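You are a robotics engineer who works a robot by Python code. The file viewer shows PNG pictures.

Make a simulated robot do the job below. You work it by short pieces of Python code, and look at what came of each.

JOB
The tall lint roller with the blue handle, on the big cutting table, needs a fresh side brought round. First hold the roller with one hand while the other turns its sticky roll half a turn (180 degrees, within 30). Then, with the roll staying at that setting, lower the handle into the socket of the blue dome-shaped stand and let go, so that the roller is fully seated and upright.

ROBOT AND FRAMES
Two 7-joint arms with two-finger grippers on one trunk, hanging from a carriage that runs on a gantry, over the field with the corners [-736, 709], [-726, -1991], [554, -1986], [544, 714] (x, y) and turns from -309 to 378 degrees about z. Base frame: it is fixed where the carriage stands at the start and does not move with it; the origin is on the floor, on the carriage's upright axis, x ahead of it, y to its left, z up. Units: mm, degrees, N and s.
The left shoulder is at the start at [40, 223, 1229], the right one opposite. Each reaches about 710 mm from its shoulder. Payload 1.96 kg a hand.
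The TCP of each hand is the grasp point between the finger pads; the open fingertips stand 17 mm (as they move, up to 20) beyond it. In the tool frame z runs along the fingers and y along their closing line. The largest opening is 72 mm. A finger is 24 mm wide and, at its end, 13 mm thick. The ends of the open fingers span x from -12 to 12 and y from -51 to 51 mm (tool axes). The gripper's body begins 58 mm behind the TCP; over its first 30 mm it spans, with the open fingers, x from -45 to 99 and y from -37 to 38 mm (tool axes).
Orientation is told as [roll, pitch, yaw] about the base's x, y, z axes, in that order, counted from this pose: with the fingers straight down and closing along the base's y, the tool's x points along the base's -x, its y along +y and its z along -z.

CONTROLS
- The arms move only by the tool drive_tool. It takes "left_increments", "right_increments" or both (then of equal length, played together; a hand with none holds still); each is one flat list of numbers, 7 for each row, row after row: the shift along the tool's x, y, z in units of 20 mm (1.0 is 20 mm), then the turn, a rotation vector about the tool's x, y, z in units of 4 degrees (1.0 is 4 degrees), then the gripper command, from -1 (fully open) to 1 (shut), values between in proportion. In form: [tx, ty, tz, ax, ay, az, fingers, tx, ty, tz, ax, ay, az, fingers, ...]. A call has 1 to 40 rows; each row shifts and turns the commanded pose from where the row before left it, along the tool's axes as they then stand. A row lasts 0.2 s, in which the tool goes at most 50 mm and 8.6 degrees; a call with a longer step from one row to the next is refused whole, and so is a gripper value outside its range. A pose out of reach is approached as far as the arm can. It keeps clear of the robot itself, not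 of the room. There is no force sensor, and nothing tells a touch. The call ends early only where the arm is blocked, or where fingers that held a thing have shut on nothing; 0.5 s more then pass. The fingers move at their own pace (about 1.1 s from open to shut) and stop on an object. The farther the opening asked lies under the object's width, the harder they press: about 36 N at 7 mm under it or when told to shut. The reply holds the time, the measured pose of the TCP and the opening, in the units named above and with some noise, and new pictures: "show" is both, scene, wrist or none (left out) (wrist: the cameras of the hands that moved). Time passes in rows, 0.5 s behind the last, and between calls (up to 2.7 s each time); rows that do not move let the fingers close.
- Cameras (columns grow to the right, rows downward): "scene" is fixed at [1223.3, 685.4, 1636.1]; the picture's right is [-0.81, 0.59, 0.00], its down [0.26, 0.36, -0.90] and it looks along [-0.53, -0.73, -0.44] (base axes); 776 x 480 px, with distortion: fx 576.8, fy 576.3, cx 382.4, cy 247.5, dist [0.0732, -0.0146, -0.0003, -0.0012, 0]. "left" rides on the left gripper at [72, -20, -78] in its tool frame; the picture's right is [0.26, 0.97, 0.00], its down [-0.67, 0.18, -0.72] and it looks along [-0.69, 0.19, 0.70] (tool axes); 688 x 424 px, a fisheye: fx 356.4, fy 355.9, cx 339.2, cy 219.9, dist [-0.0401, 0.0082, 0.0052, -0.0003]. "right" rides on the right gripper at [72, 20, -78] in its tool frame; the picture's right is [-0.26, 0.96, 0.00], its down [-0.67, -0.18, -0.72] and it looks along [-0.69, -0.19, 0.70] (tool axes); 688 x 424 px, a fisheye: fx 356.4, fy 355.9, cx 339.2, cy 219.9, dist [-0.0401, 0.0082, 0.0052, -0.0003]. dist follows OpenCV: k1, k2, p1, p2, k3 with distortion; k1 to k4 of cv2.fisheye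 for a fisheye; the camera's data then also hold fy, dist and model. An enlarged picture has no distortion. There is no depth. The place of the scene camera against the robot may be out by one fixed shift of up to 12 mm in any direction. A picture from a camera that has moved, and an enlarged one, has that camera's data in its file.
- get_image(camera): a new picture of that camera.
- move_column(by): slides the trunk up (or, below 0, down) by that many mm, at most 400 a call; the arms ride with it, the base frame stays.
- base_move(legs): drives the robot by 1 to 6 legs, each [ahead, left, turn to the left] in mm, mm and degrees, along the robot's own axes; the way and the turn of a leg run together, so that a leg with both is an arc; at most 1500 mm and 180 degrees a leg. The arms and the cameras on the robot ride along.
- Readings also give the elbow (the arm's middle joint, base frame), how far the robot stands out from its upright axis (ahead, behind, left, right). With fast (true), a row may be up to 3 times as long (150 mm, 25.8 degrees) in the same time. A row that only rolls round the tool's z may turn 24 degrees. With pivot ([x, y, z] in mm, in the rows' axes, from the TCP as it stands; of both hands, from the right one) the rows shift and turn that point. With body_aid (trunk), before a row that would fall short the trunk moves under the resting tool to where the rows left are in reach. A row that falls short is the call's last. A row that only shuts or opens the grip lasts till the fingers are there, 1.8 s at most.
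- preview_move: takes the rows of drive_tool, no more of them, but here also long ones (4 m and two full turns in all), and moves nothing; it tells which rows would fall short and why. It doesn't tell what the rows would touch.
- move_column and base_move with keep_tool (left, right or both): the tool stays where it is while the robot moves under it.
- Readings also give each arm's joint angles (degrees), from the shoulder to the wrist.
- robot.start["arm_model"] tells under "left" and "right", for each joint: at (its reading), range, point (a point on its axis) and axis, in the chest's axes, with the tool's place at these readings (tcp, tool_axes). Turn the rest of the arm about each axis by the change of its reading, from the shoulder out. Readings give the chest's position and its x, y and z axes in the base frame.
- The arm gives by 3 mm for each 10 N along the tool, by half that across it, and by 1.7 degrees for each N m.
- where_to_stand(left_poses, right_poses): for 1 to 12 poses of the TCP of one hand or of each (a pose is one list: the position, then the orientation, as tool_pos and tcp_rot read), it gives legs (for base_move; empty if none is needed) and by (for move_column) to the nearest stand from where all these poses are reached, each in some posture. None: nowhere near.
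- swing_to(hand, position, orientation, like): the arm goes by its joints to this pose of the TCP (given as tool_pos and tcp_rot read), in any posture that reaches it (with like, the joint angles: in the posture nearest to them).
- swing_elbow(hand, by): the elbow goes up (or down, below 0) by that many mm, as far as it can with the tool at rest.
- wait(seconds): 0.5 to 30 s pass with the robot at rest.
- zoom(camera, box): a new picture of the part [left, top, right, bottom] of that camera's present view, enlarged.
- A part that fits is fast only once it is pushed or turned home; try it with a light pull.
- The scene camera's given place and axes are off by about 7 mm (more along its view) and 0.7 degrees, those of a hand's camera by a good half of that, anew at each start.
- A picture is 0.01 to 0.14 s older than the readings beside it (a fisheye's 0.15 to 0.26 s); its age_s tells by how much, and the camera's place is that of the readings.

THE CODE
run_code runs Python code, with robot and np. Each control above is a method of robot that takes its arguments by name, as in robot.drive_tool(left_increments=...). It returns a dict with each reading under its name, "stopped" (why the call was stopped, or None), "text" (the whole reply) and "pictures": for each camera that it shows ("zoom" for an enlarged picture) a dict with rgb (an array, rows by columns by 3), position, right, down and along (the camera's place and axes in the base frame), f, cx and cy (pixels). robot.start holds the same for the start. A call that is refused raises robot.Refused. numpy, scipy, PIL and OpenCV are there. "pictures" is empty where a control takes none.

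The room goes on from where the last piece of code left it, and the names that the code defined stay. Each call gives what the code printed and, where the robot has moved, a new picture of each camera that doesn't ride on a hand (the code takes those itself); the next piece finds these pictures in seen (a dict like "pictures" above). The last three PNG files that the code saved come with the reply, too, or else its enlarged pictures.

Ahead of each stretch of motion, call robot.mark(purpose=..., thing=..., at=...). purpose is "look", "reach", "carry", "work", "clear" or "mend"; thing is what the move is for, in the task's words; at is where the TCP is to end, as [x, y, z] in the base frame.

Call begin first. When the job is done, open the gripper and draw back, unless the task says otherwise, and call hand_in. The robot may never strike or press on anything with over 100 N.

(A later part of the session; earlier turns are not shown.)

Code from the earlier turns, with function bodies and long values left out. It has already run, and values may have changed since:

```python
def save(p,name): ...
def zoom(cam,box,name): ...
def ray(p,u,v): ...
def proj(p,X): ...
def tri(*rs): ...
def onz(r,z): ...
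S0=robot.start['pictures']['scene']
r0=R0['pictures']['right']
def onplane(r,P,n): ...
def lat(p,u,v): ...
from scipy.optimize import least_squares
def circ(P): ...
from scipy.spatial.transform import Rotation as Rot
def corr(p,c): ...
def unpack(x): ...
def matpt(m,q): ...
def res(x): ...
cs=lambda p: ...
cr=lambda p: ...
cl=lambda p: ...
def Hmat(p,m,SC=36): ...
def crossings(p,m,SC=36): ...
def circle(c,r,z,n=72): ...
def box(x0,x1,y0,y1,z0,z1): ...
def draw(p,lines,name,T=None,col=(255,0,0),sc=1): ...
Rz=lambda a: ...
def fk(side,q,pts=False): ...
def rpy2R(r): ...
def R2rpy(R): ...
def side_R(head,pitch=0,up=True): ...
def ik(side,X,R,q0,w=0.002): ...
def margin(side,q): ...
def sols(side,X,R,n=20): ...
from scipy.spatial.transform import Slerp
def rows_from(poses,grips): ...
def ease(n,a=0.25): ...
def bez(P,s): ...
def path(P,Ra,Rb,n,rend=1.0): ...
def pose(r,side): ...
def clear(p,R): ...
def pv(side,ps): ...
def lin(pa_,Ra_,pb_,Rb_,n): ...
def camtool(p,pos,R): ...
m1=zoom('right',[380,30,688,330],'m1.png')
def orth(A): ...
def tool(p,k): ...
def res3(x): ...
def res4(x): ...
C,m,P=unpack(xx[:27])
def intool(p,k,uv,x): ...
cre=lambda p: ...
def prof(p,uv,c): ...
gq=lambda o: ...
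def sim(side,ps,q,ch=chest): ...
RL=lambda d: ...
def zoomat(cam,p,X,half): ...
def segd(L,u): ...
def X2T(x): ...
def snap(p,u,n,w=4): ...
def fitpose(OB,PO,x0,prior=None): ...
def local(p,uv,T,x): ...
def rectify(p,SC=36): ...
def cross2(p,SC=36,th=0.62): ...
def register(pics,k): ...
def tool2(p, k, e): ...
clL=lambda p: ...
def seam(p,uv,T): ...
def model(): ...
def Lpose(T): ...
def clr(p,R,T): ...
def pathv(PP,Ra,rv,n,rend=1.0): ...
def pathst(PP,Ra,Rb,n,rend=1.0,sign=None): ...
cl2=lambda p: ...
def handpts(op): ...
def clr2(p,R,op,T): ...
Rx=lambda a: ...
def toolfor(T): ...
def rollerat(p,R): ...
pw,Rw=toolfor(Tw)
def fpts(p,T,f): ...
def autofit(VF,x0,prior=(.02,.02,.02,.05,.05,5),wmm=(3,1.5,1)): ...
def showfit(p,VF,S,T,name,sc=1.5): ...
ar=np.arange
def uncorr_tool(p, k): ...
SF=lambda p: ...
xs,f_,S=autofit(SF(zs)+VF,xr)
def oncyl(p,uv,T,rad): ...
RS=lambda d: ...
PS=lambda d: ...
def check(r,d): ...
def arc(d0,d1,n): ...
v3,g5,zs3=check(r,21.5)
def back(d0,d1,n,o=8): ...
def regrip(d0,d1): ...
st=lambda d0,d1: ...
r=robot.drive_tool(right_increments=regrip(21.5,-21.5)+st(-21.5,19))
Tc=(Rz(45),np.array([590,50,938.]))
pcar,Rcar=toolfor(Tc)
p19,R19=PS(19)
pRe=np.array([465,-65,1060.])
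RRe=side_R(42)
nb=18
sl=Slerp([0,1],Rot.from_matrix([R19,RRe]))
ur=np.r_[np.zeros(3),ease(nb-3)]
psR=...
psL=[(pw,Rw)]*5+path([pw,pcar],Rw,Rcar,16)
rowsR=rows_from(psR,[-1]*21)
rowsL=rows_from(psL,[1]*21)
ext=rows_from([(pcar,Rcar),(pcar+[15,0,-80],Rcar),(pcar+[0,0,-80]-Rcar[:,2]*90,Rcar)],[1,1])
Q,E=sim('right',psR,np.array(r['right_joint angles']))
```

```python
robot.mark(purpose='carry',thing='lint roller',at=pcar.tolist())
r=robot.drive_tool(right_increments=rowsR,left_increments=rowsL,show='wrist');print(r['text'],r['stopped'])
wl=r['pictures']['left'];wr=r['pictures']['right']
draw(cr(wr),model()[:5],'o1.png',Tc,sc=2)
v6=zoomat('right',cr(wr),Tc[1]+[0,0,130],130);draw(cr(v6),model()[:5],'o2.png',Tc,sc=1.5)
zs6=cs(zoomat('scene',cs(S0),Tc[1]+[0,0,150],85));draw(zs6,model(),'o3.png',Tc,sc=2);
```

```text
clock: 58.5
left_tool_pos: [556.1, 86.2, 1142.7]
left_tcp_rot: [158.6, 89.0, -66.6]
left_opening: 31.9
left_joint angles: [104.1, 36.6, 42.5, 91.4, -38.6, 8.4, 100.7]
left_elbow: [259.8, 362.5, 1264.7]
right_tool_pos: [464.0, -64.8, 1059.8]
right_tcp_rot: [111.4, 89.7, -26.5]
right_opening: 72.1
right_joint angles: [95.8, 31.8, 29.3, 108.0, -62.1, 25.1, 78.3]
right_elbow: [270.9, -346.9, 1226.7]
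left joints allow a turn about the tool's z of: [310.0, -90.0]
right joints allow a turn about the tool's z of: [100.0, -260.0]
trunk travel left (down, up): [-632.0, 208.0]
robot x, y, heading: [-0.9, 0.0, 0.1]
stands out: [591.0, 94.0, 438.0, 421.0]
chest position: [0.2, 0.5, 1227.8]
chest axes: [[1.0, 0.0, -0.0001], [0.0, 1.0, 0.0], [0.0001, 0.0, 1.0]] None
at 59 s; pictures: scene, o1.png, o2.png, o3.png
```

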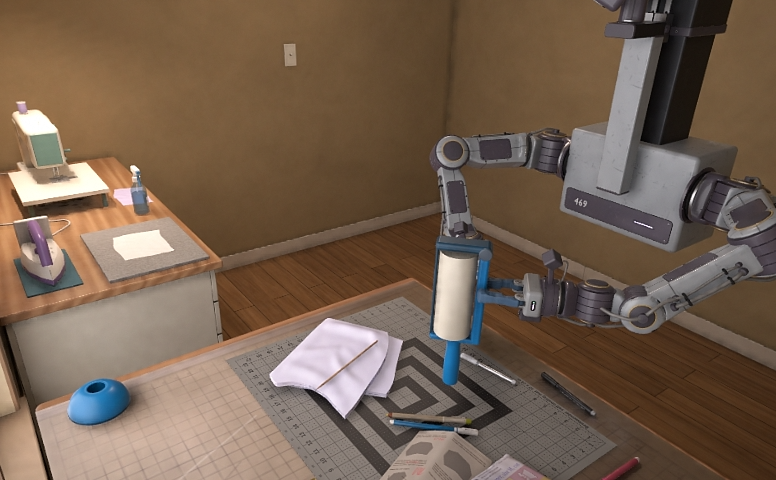

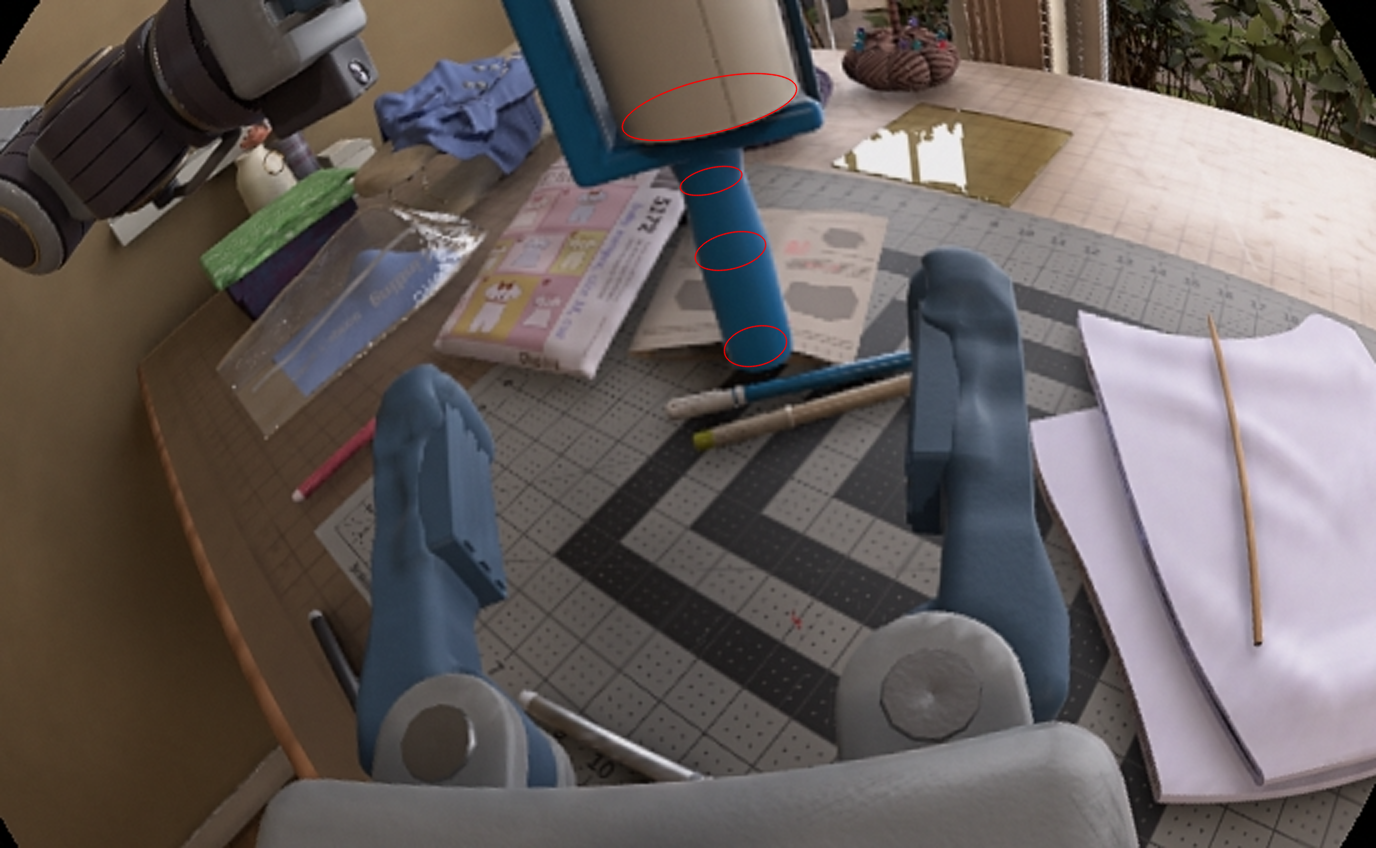

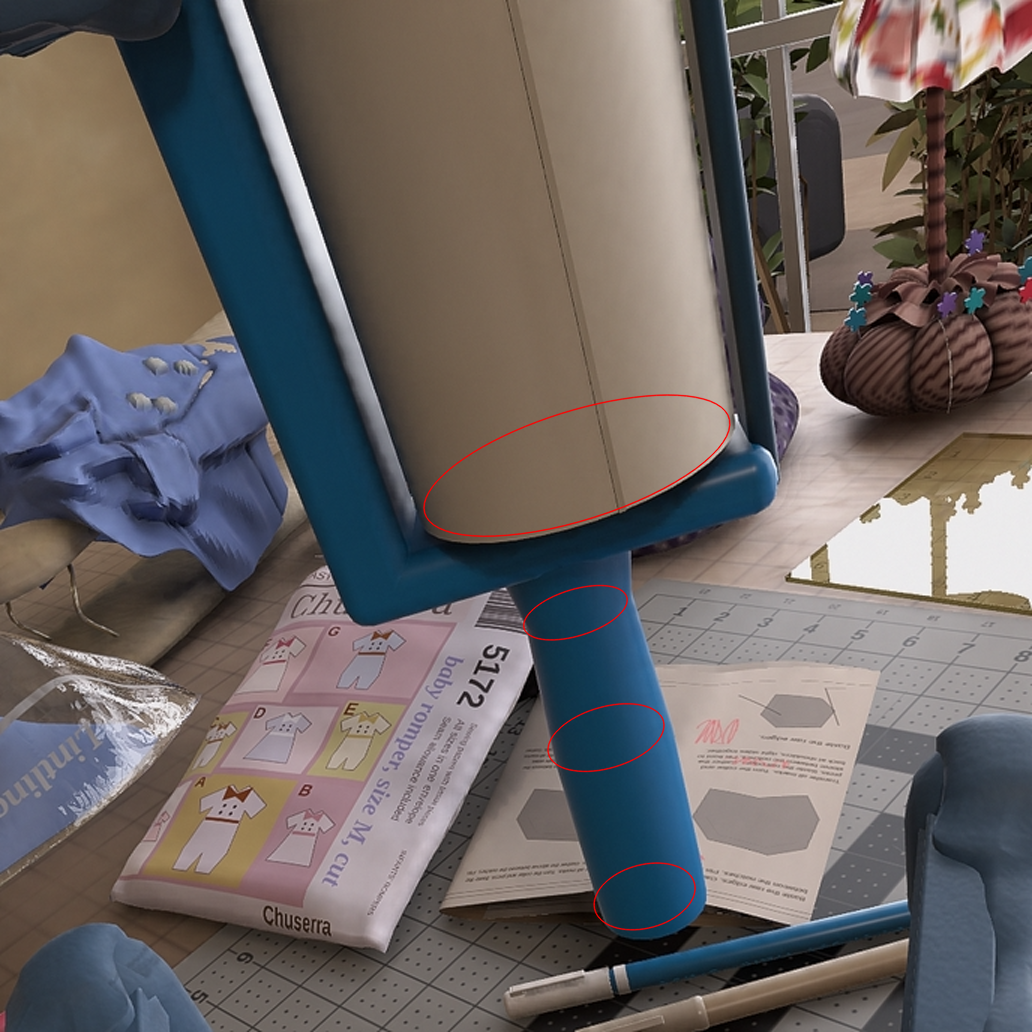

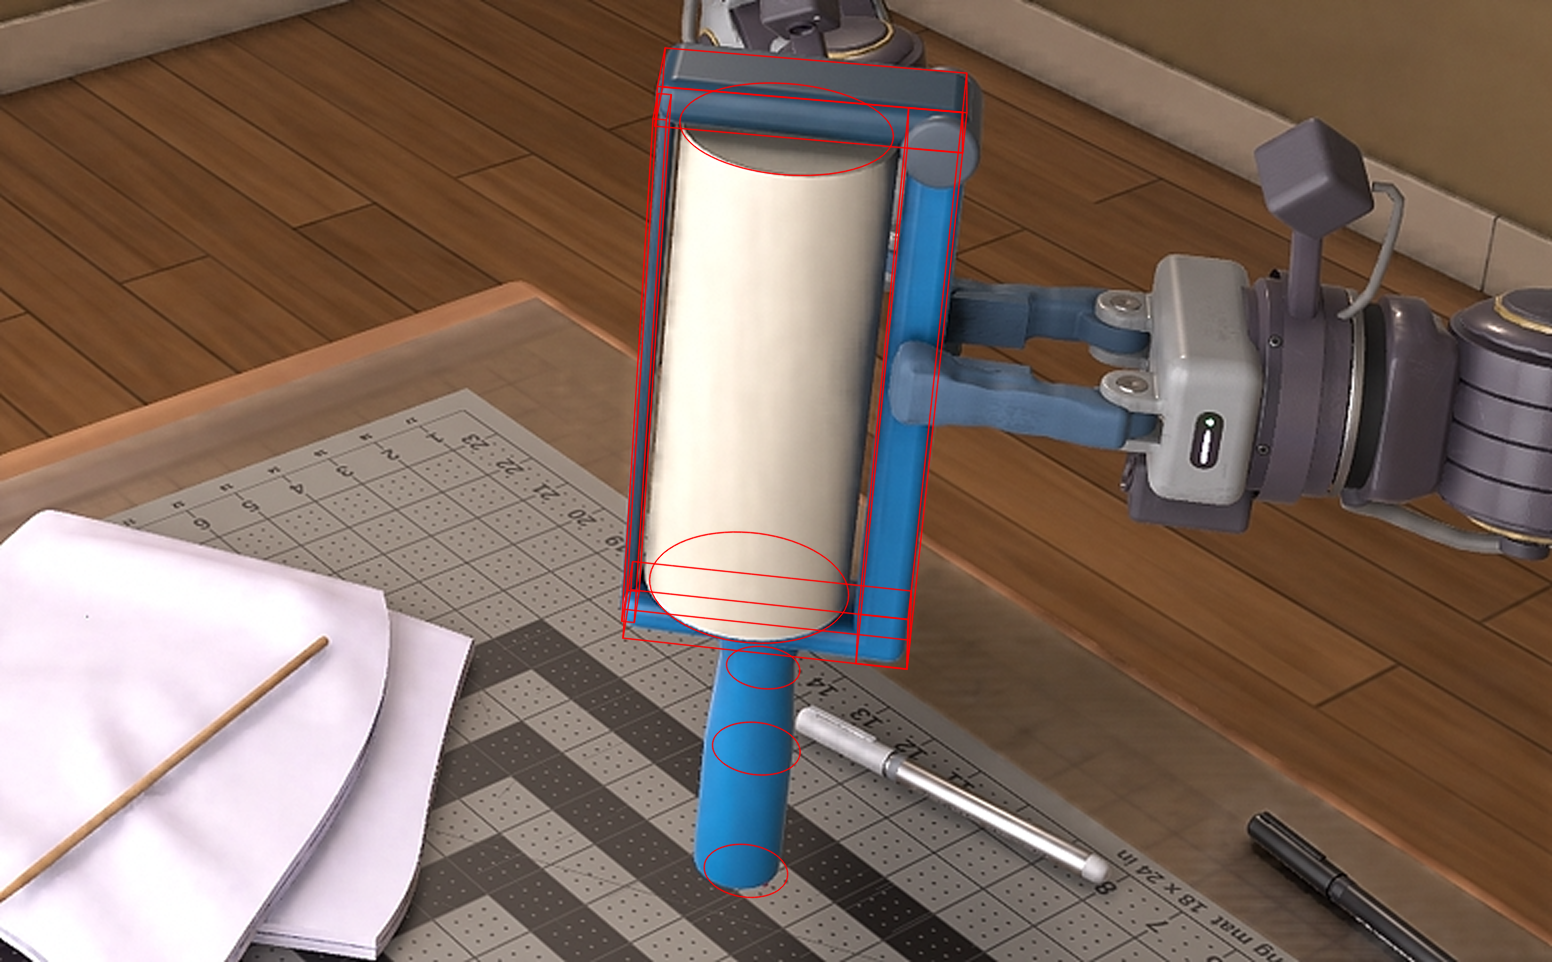

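```python
mz=robot.zoom(camera='right',box=[230,100,560,390])['pictures']['zoom']
eR=register([mz,v6],'r');v6r=corr(v6,C['r']+eR);print(tool2(v6,'r',eR)[0],tool(v6,'r')[0])
def SF2(p,a): return [(p,('top',ar(a-55,a+56,8))),(p,('bot',ar(a-60,a+61,8))),(p,('foot',ar(a-72,a+73,12))),(p,('hs',ar(10,52,6),1)),(p,('hs',ar(10,52,6),-1))]
def RF2(p,a): return [(p,('bot',ar(a-72,a+73,8))),(p,('foot',ar(a-72,a+73,12))),(p,('hs',ar(10,52,6),1)),(p,('hs',ar(10,52,6),-1)),(p,('sil',ar(118,200,10),1)),(p,('sil',ar(118,200,10),-1))]
VF=SF2(zs6,0)+RF2(v6r,180)
xc,f_,S=autofit(VF,[590,45,938,-1,0,45]);print(xc,np.median(np.abs(f_)),np.abs(f_).max());Tc2=X2T(xc)
print('tilt vec',np.degrees(Tc2[0][:2,2]),'seam',seam(v6r,(619/1.5,511/1.5),Tc2),seam(v6r,(508/1.5,5/1.5),Tc2))
showfit(v6r,VF,S,Tc2,'o1.png');showfit(zs6,VF,S,Tc2,'o2.png',2)
```

```text
reg r [72, 29] [ 0.68 -0.74 -0.68  0.07 -0.   -0.02] med 0.04152394327257981
[ 464.53  -63.97 1060.41] [ 463.79  -63.37 1059.54]
[589.83  45.06 938.16  -1.4   -0.18  45.  ] 0.20316863768553975 0.7858586630107409
tilt vec [-0.18  1.4 ] seam (-169.2, 113) (-168.9, 183)
at 59 s; pictures: o1.png, o2.png
```

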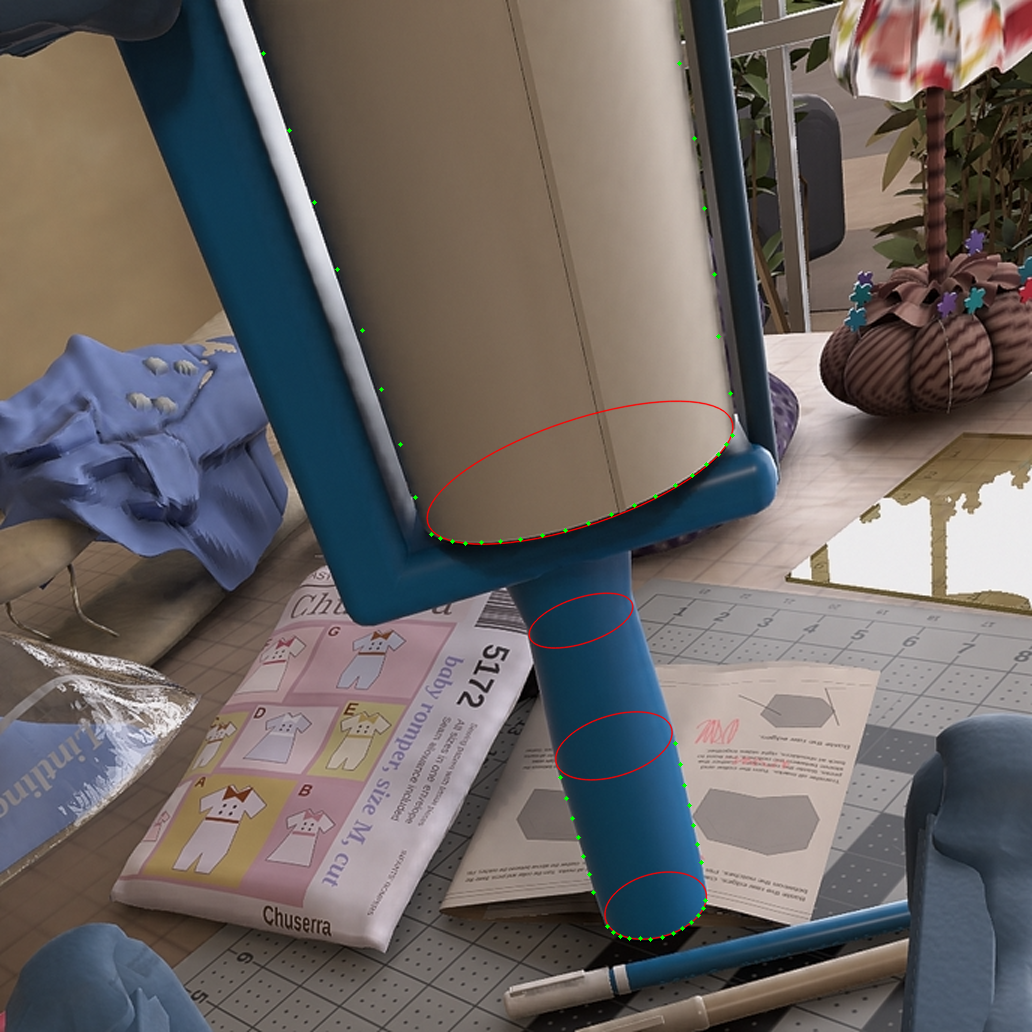

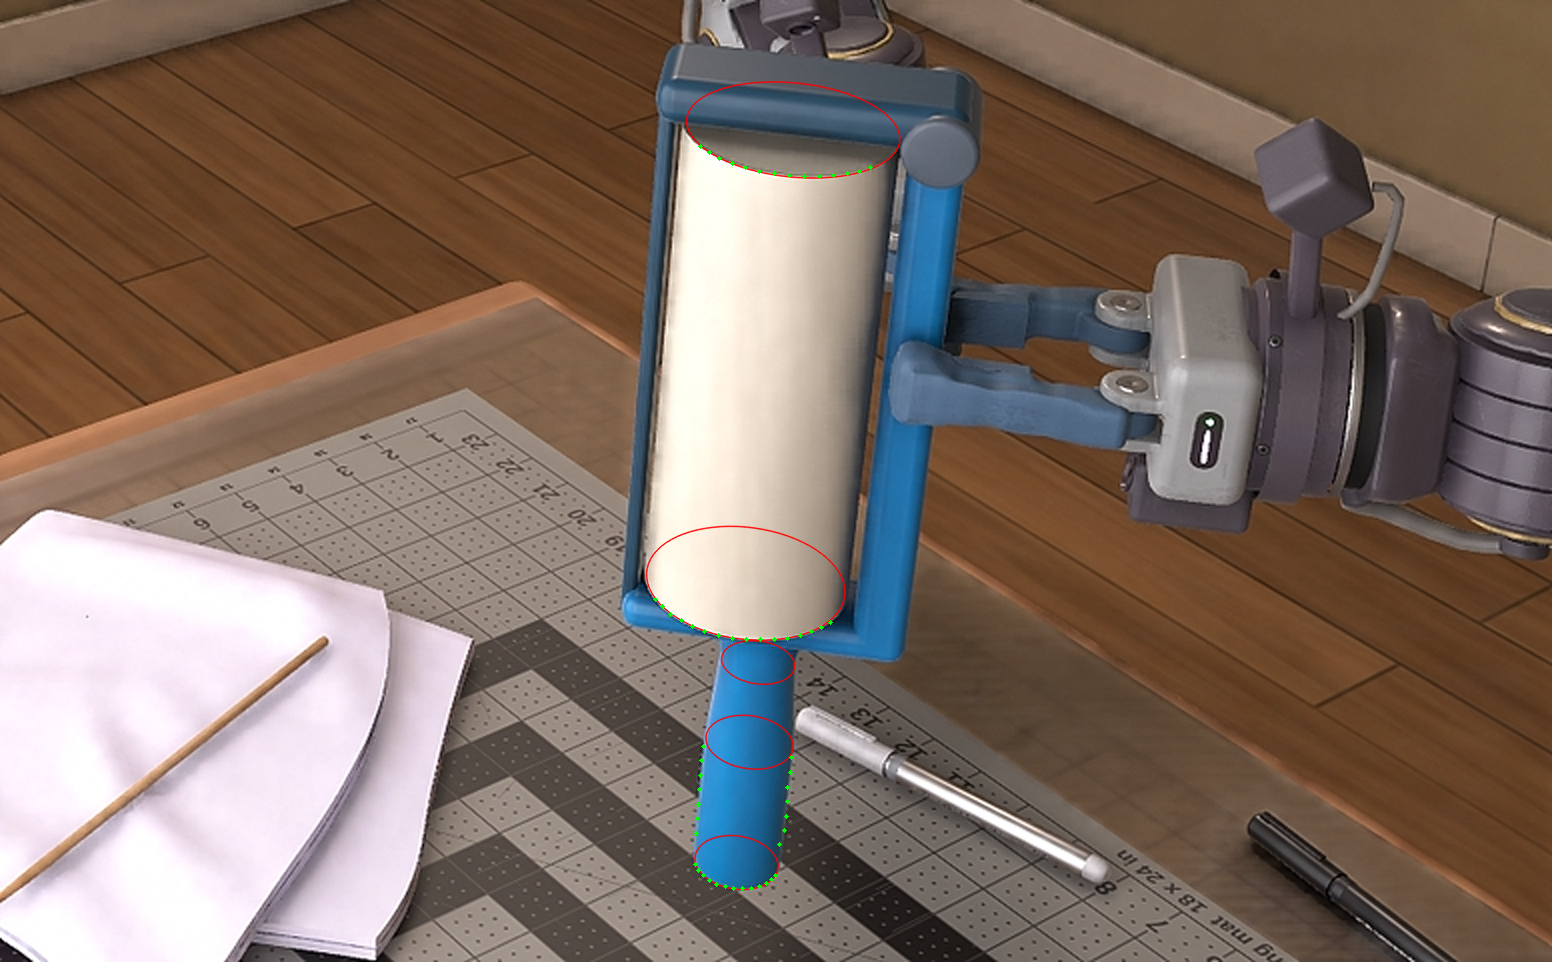

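```python
robot.mark(purpose='carry',thing='lint roller',at=(pcar+[540,-396,0]).tolist())
r=robot.base_move(legs=[[540,-396,0]]);print(r['text'],r['stopped'])
wl=robot.get_image(camera='left')['pictures']['left'];wr=robot.get_image(camera='right')['pictures']['right']
xg=xc+[540,-396,0,0,0,0];Tg=X2T(xg)
draw(cr(wr),model()[:5],'o1.png',Tg,sc=2);draw(cl(wl),[],'o2.png',Tg,sc=2)
zs7=cs(zoomat('scene',cs(S0),Tg[1]+[0,0,110],105));draw(zs7,model()[:5],'o3.png',Tg,sc=2);
```

```text
clock: 62.2
left_tool_pos: [1085.3, -305.1, 1141.0]
left_tcp_rot: [167.4, 88.8, -58.2]
left_opening: 31.9
left_joint angles: [103.9, 36.5, 42.6, 91.3, -38.9, 8.6, 100.5]
left_elbow: [790.5, -32.0, 1260.2]
right_tool_pos: [992.0, -456.4, 1059.6]
right_tcp_rot: [110.7, 89.7, -27.2]
right_opening: 72.1
right_joint angles: [95.9, 31.8, 29.3, 107.9, -62.0, 25.0, 78.5]
right_elbow: [798.5, -741.7, 1227.8]
trunk travel left (down, up): [-631.0, 209.0]
robot x, y, heading: [529.5, -390.6, -0.3]
stands out: [591.0, 94.0, 438.0, 420.0]
chest position: [528.7, -390.1, 1227.5]
chest axes: [[1.0, -0.0046, -0.0003], [0.0046, 1.0, 0.0], [0.0003, 0.0, 1.0]] None
at 62 s; pictures: scene, o1.png, o2.png, o3.png
```

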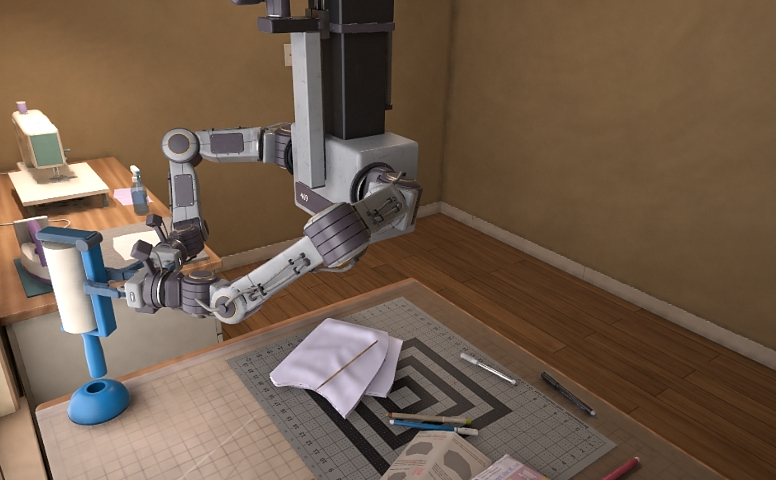

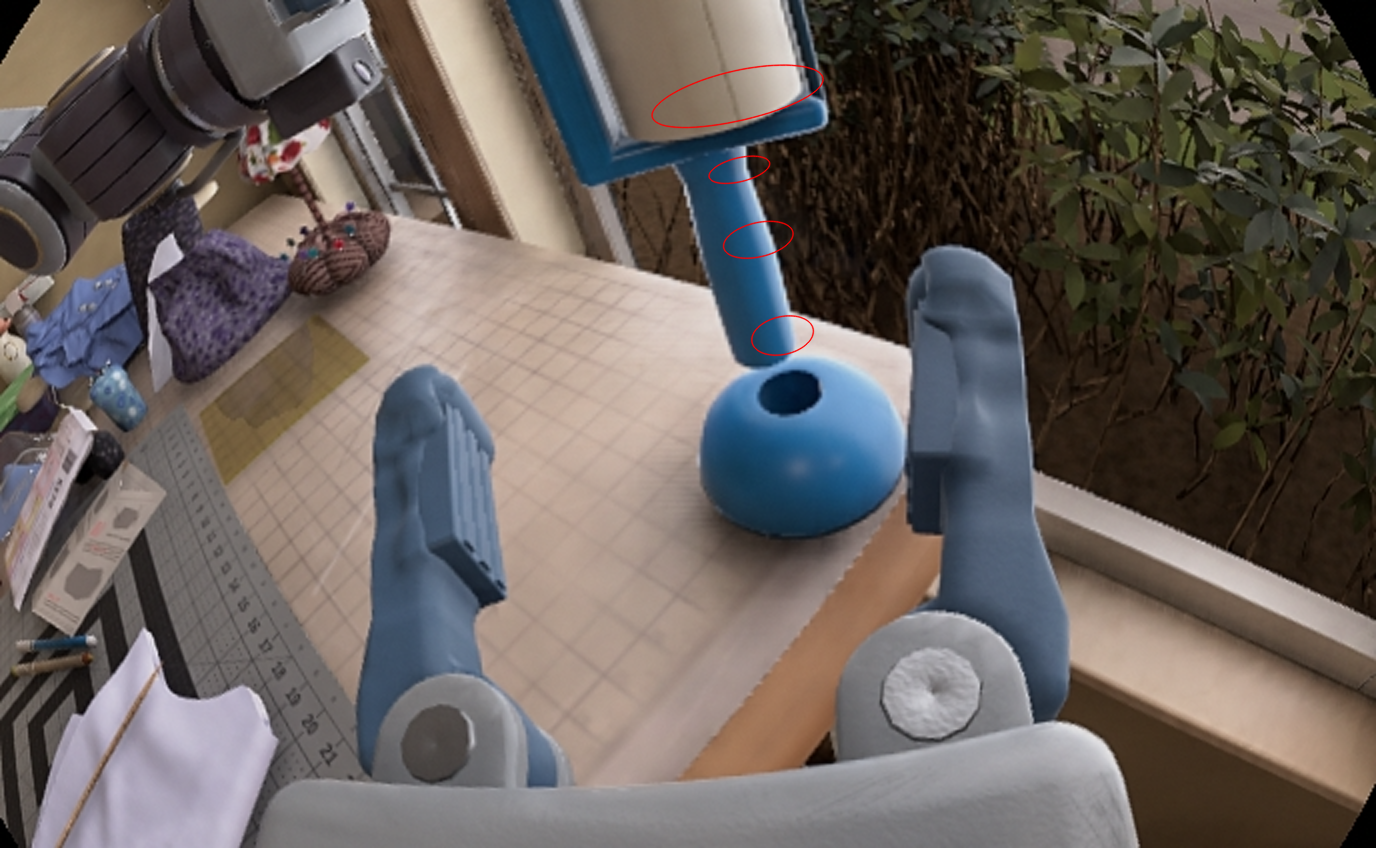

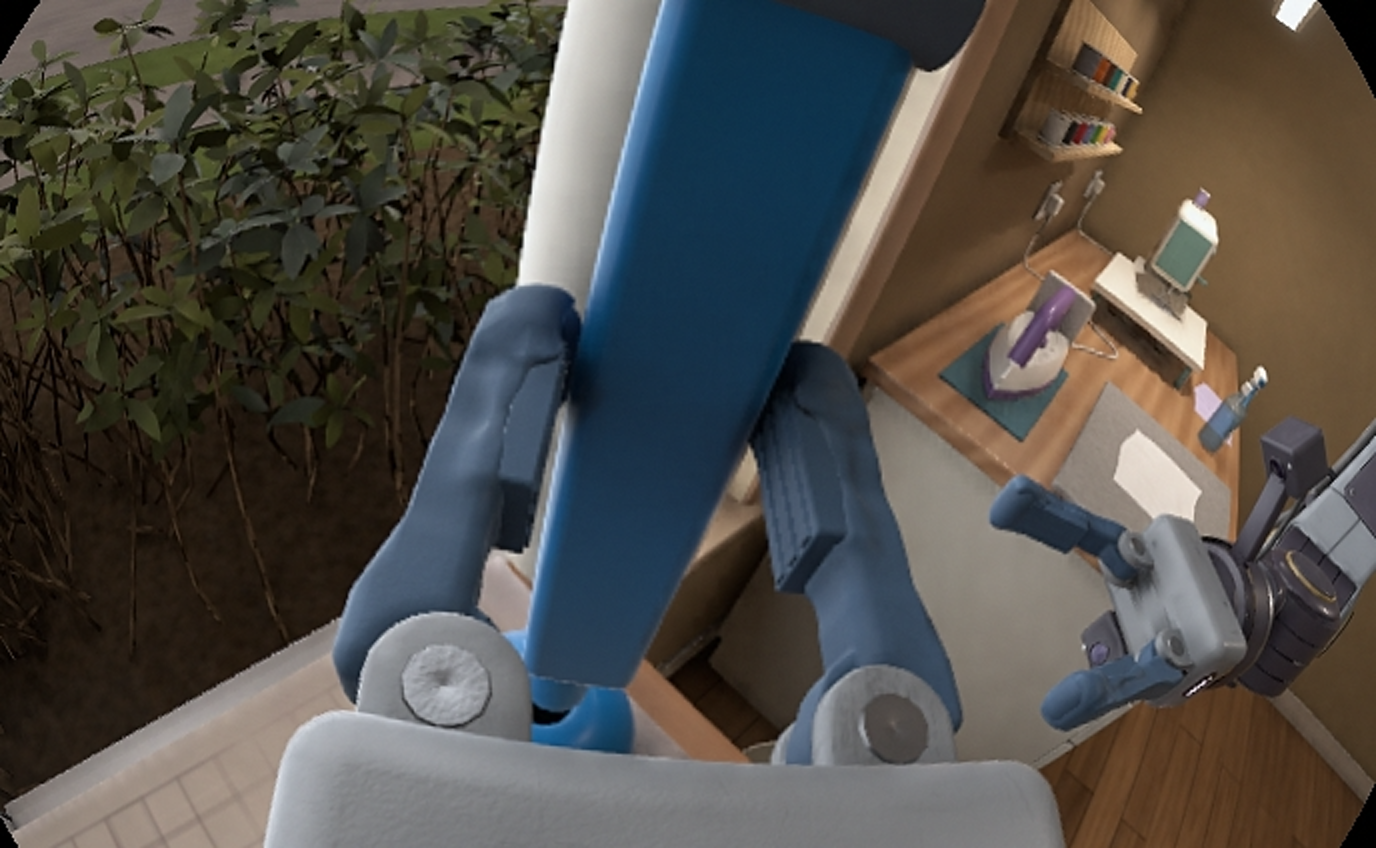

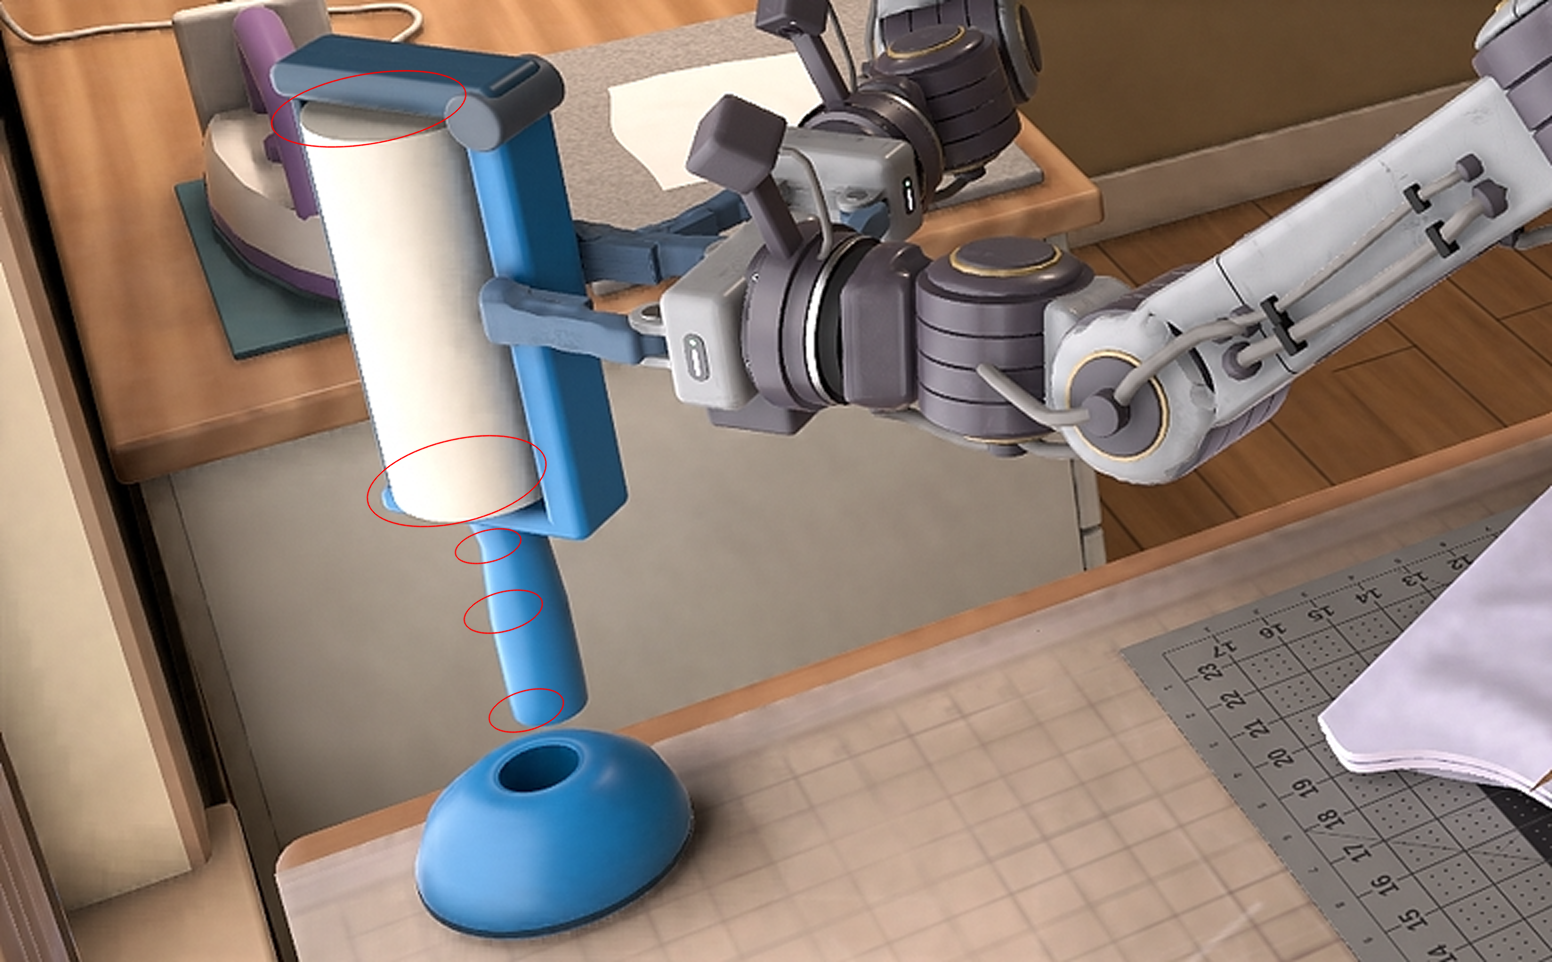

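```python
def fitsocket(views,s0):
    s=np.array(s0,float);a=np.radians(ar(0,360,12))
    def pts(p,s):
        W=np.c_[s[0]+s[3]*np.cos(a),s[1]+s[3]*np.sin(a),0*a+s[2]];u=proj(p,W);d=proj(p,W+0.2*np.c_[-np.sin(a),np.cos(a),0*a])-u;d/=np.linalg.norm(d,axis=1)[:,None]
        return u,np.c_[-d[:,1],d[:,0]],((W-p['position'])@p['along'])/p['f']
    for w in (3,1.5,1):
        S=[np.array([snap(p,u,n,w/k) for u,n,k in zip(*pts(p,s))]) for p in views]
        def f(s):
            o=[]
            for p,q in zip(views,S):
                u,n,k=pts(p,s);o+=list(((q-u)*n).sum(1)*k)
            return np.array(o)
        so=least_squares(f,s,loss='cauchy',f_scale=0.3);s=so.x
    return s,so.fun
def grab():
    return dict(rs=robot.zoom(camera='right',box=[335,110,455,240])['pictures']['zoom'],rr=robot.zoom(camera='right',box=[250,0,440,130])['pictures']['zoom'],
      mz=robot.zoom(camera='right',box=[40,200,200,424])['pictures']['zoom'],ss=cs(robot.zoom(camera='scene',box=[55,335,145,410])['pictures']['zoom']),sr=cs(robot.zoom(camera='scene',box=[30,220,140,375])['pictures']['zoom']))
g=grab();eR=register([g['mz'],wr],'r');crr=lambda p:corr(p,C['r']+eR);print(tool2(wr,'r',eR)[0],tool(wr,'r')[0])
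SK,f_=fitsocket([g['ss'],crr(g['rs'])],[*P[0],15.4]);print('socket',SK,np.median(np.abs(f_)),np.abs(f_).max())
def rollfit(g,x0,foot=True,h0=10):
    VF=[(g['sr'],('top',ar(-30,70,8))),(g['sr'],('bot',ar(-30,70,8))),(g['ss'],('hs',ar(h0,52,4),1)),(g['ss'],('hs',ar(h0,52,4),-1)),
        (crr(g['rs']),('hs',ar(h0,52,4),1)),(crr(g['rs']),('hs',ar(h0,52,4),-1)),(crr(g['rr']),('bot',ar(112,250,8))),(crr(g['rr']),('sil',ar(118,200,10),1))]
    if foot: VF+=[(g['ss'],('foot',ar(-35,115,8))),(crr(g['rs']),('foot',ar(108,253,8)))]
    x,f_,S=autofit(VF,x0);T=X2T(x);print('roller',x,'tilt',np.degrees(T[0][:2,2]),'res',np.median(np.abs(f_)).round(2),np.abs(f_).max().round(2),'foot-socket',x[:3]-SK[:3])
    showfit(crr(g['rs']),VF,S,T,'o1.png');showfit(g['ss'],VF,S,T,'o2.png',2);showfit(crr(g['rr']),VF,S,T,'o3.png',1);return x
xa=rollfit(g,[1119.5,-346.5,937,-1.4,-0.2,44.7])
```

```text
reg r [79, 40] [ 3.21 -2.93  1.42  0.12 -0.19  0.05] med 0.16589865560302997
[ 995.97 -456.95 1060.46] [ 991.5  -456.84 1060.04]
socket [1129.98 -352.15  907.23   15.43] 0.0884783701923263 0.18118429594668434
roller [1120.84 -347.88  938.34   -1.14   -0.12   44.7 ] tilt [-0.12  1.14] res 0.32 1.0 foot-socket [-9.14  4.27 31.11]
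at 62 s; pictures: o1.png, o2.png, o3.png
```

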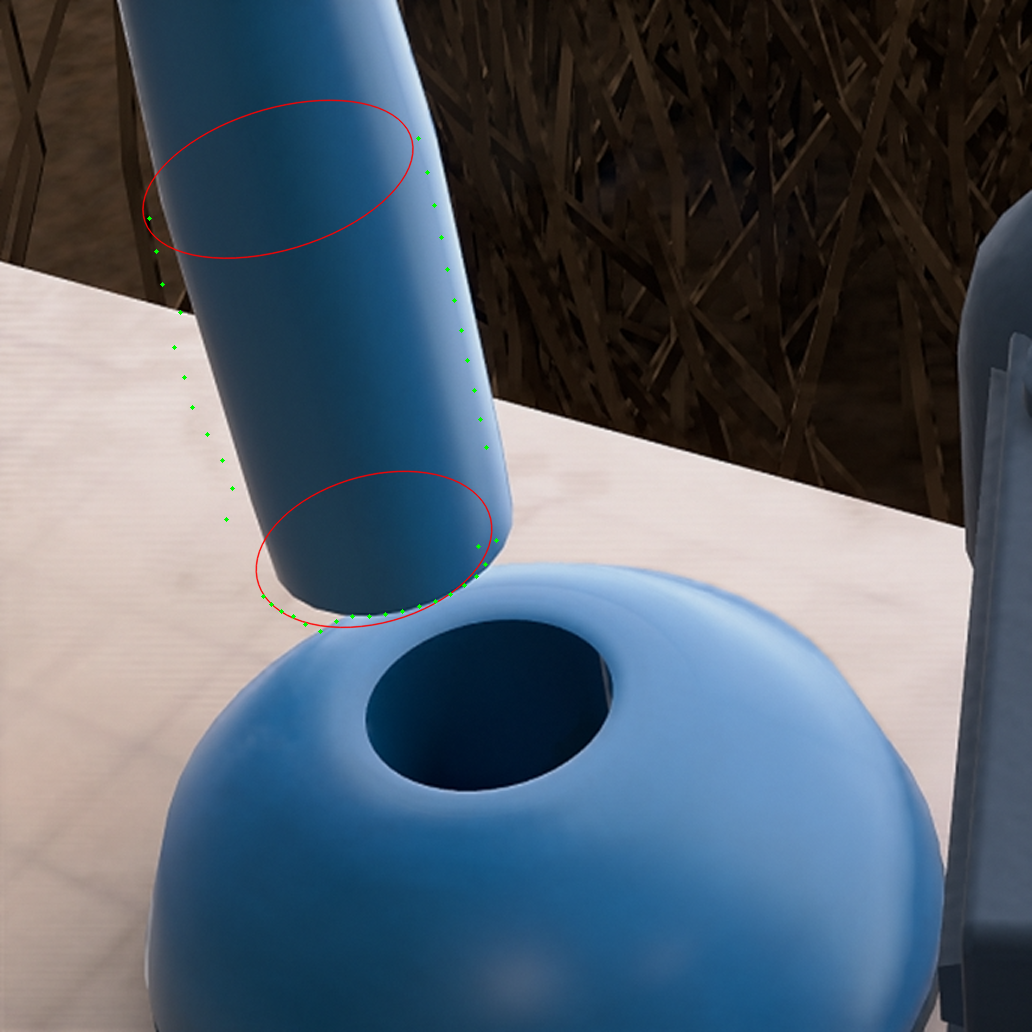

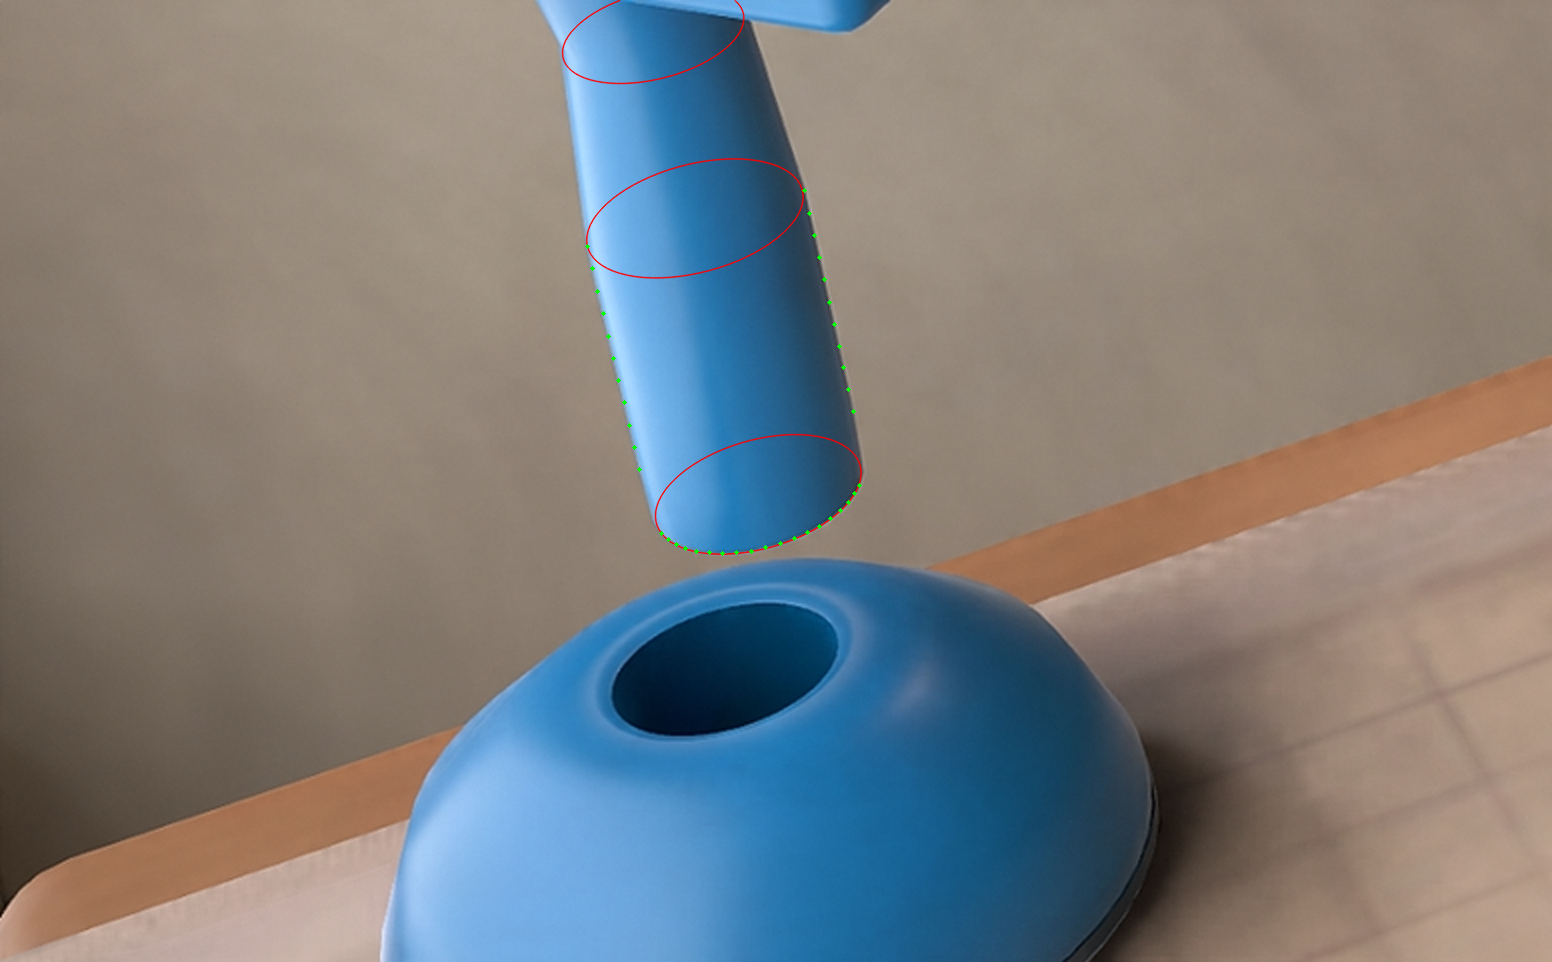

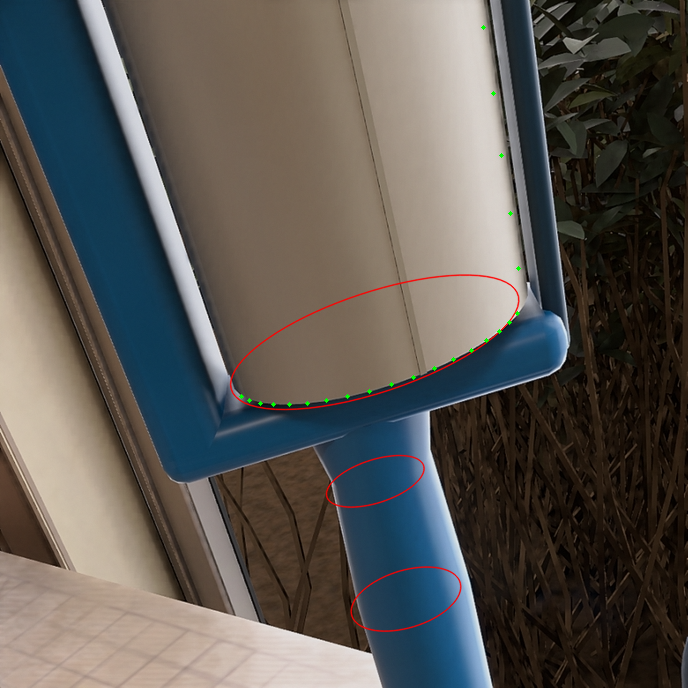

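```python
xa=rollfit(g,xa+[0,-3,-1.8,0,0,0])
VFr=[(crr(g['rs']),('hs',ar(10,52,4),1)),(crr(g['rs']),('hs',ar(10,52,4),-1)),(crr(g['rr']),('bot',ar(112,250,8))),(crr(g['rr']),('sil',ar(118,200,10),1)),(crr(g['rs']),('foot',ar(108,253,8)))]
xb,f_,S=autofit(VFr,[1123,-349,938,-1.2,-0.1,44.7],prior=(.02,.02,3,.05,.05,5));print('right cam only',xb,np.median(np.abs(f_)))
print('seam',seam(crr(g['rr']),(421,375),X2T(xb)),seam(crr(g['rr']),(340,5),X2T(xb)))
```

```text
roller [1120.61 -351.52  935.57   -0.84   -0.39   44.71] tilt [-0.39  0.84] res 0.24 1.05 foot-socket [-9.38  0.62 28.34]
right cam only [1123.26 -349.02  938.1    -1.67    0.04   44.7 ] 0.18603734884380604
seam (-169.1, 112) (-169.2, 170)
at 62 s; pictures: o1.png, o2.png, o3.png
```

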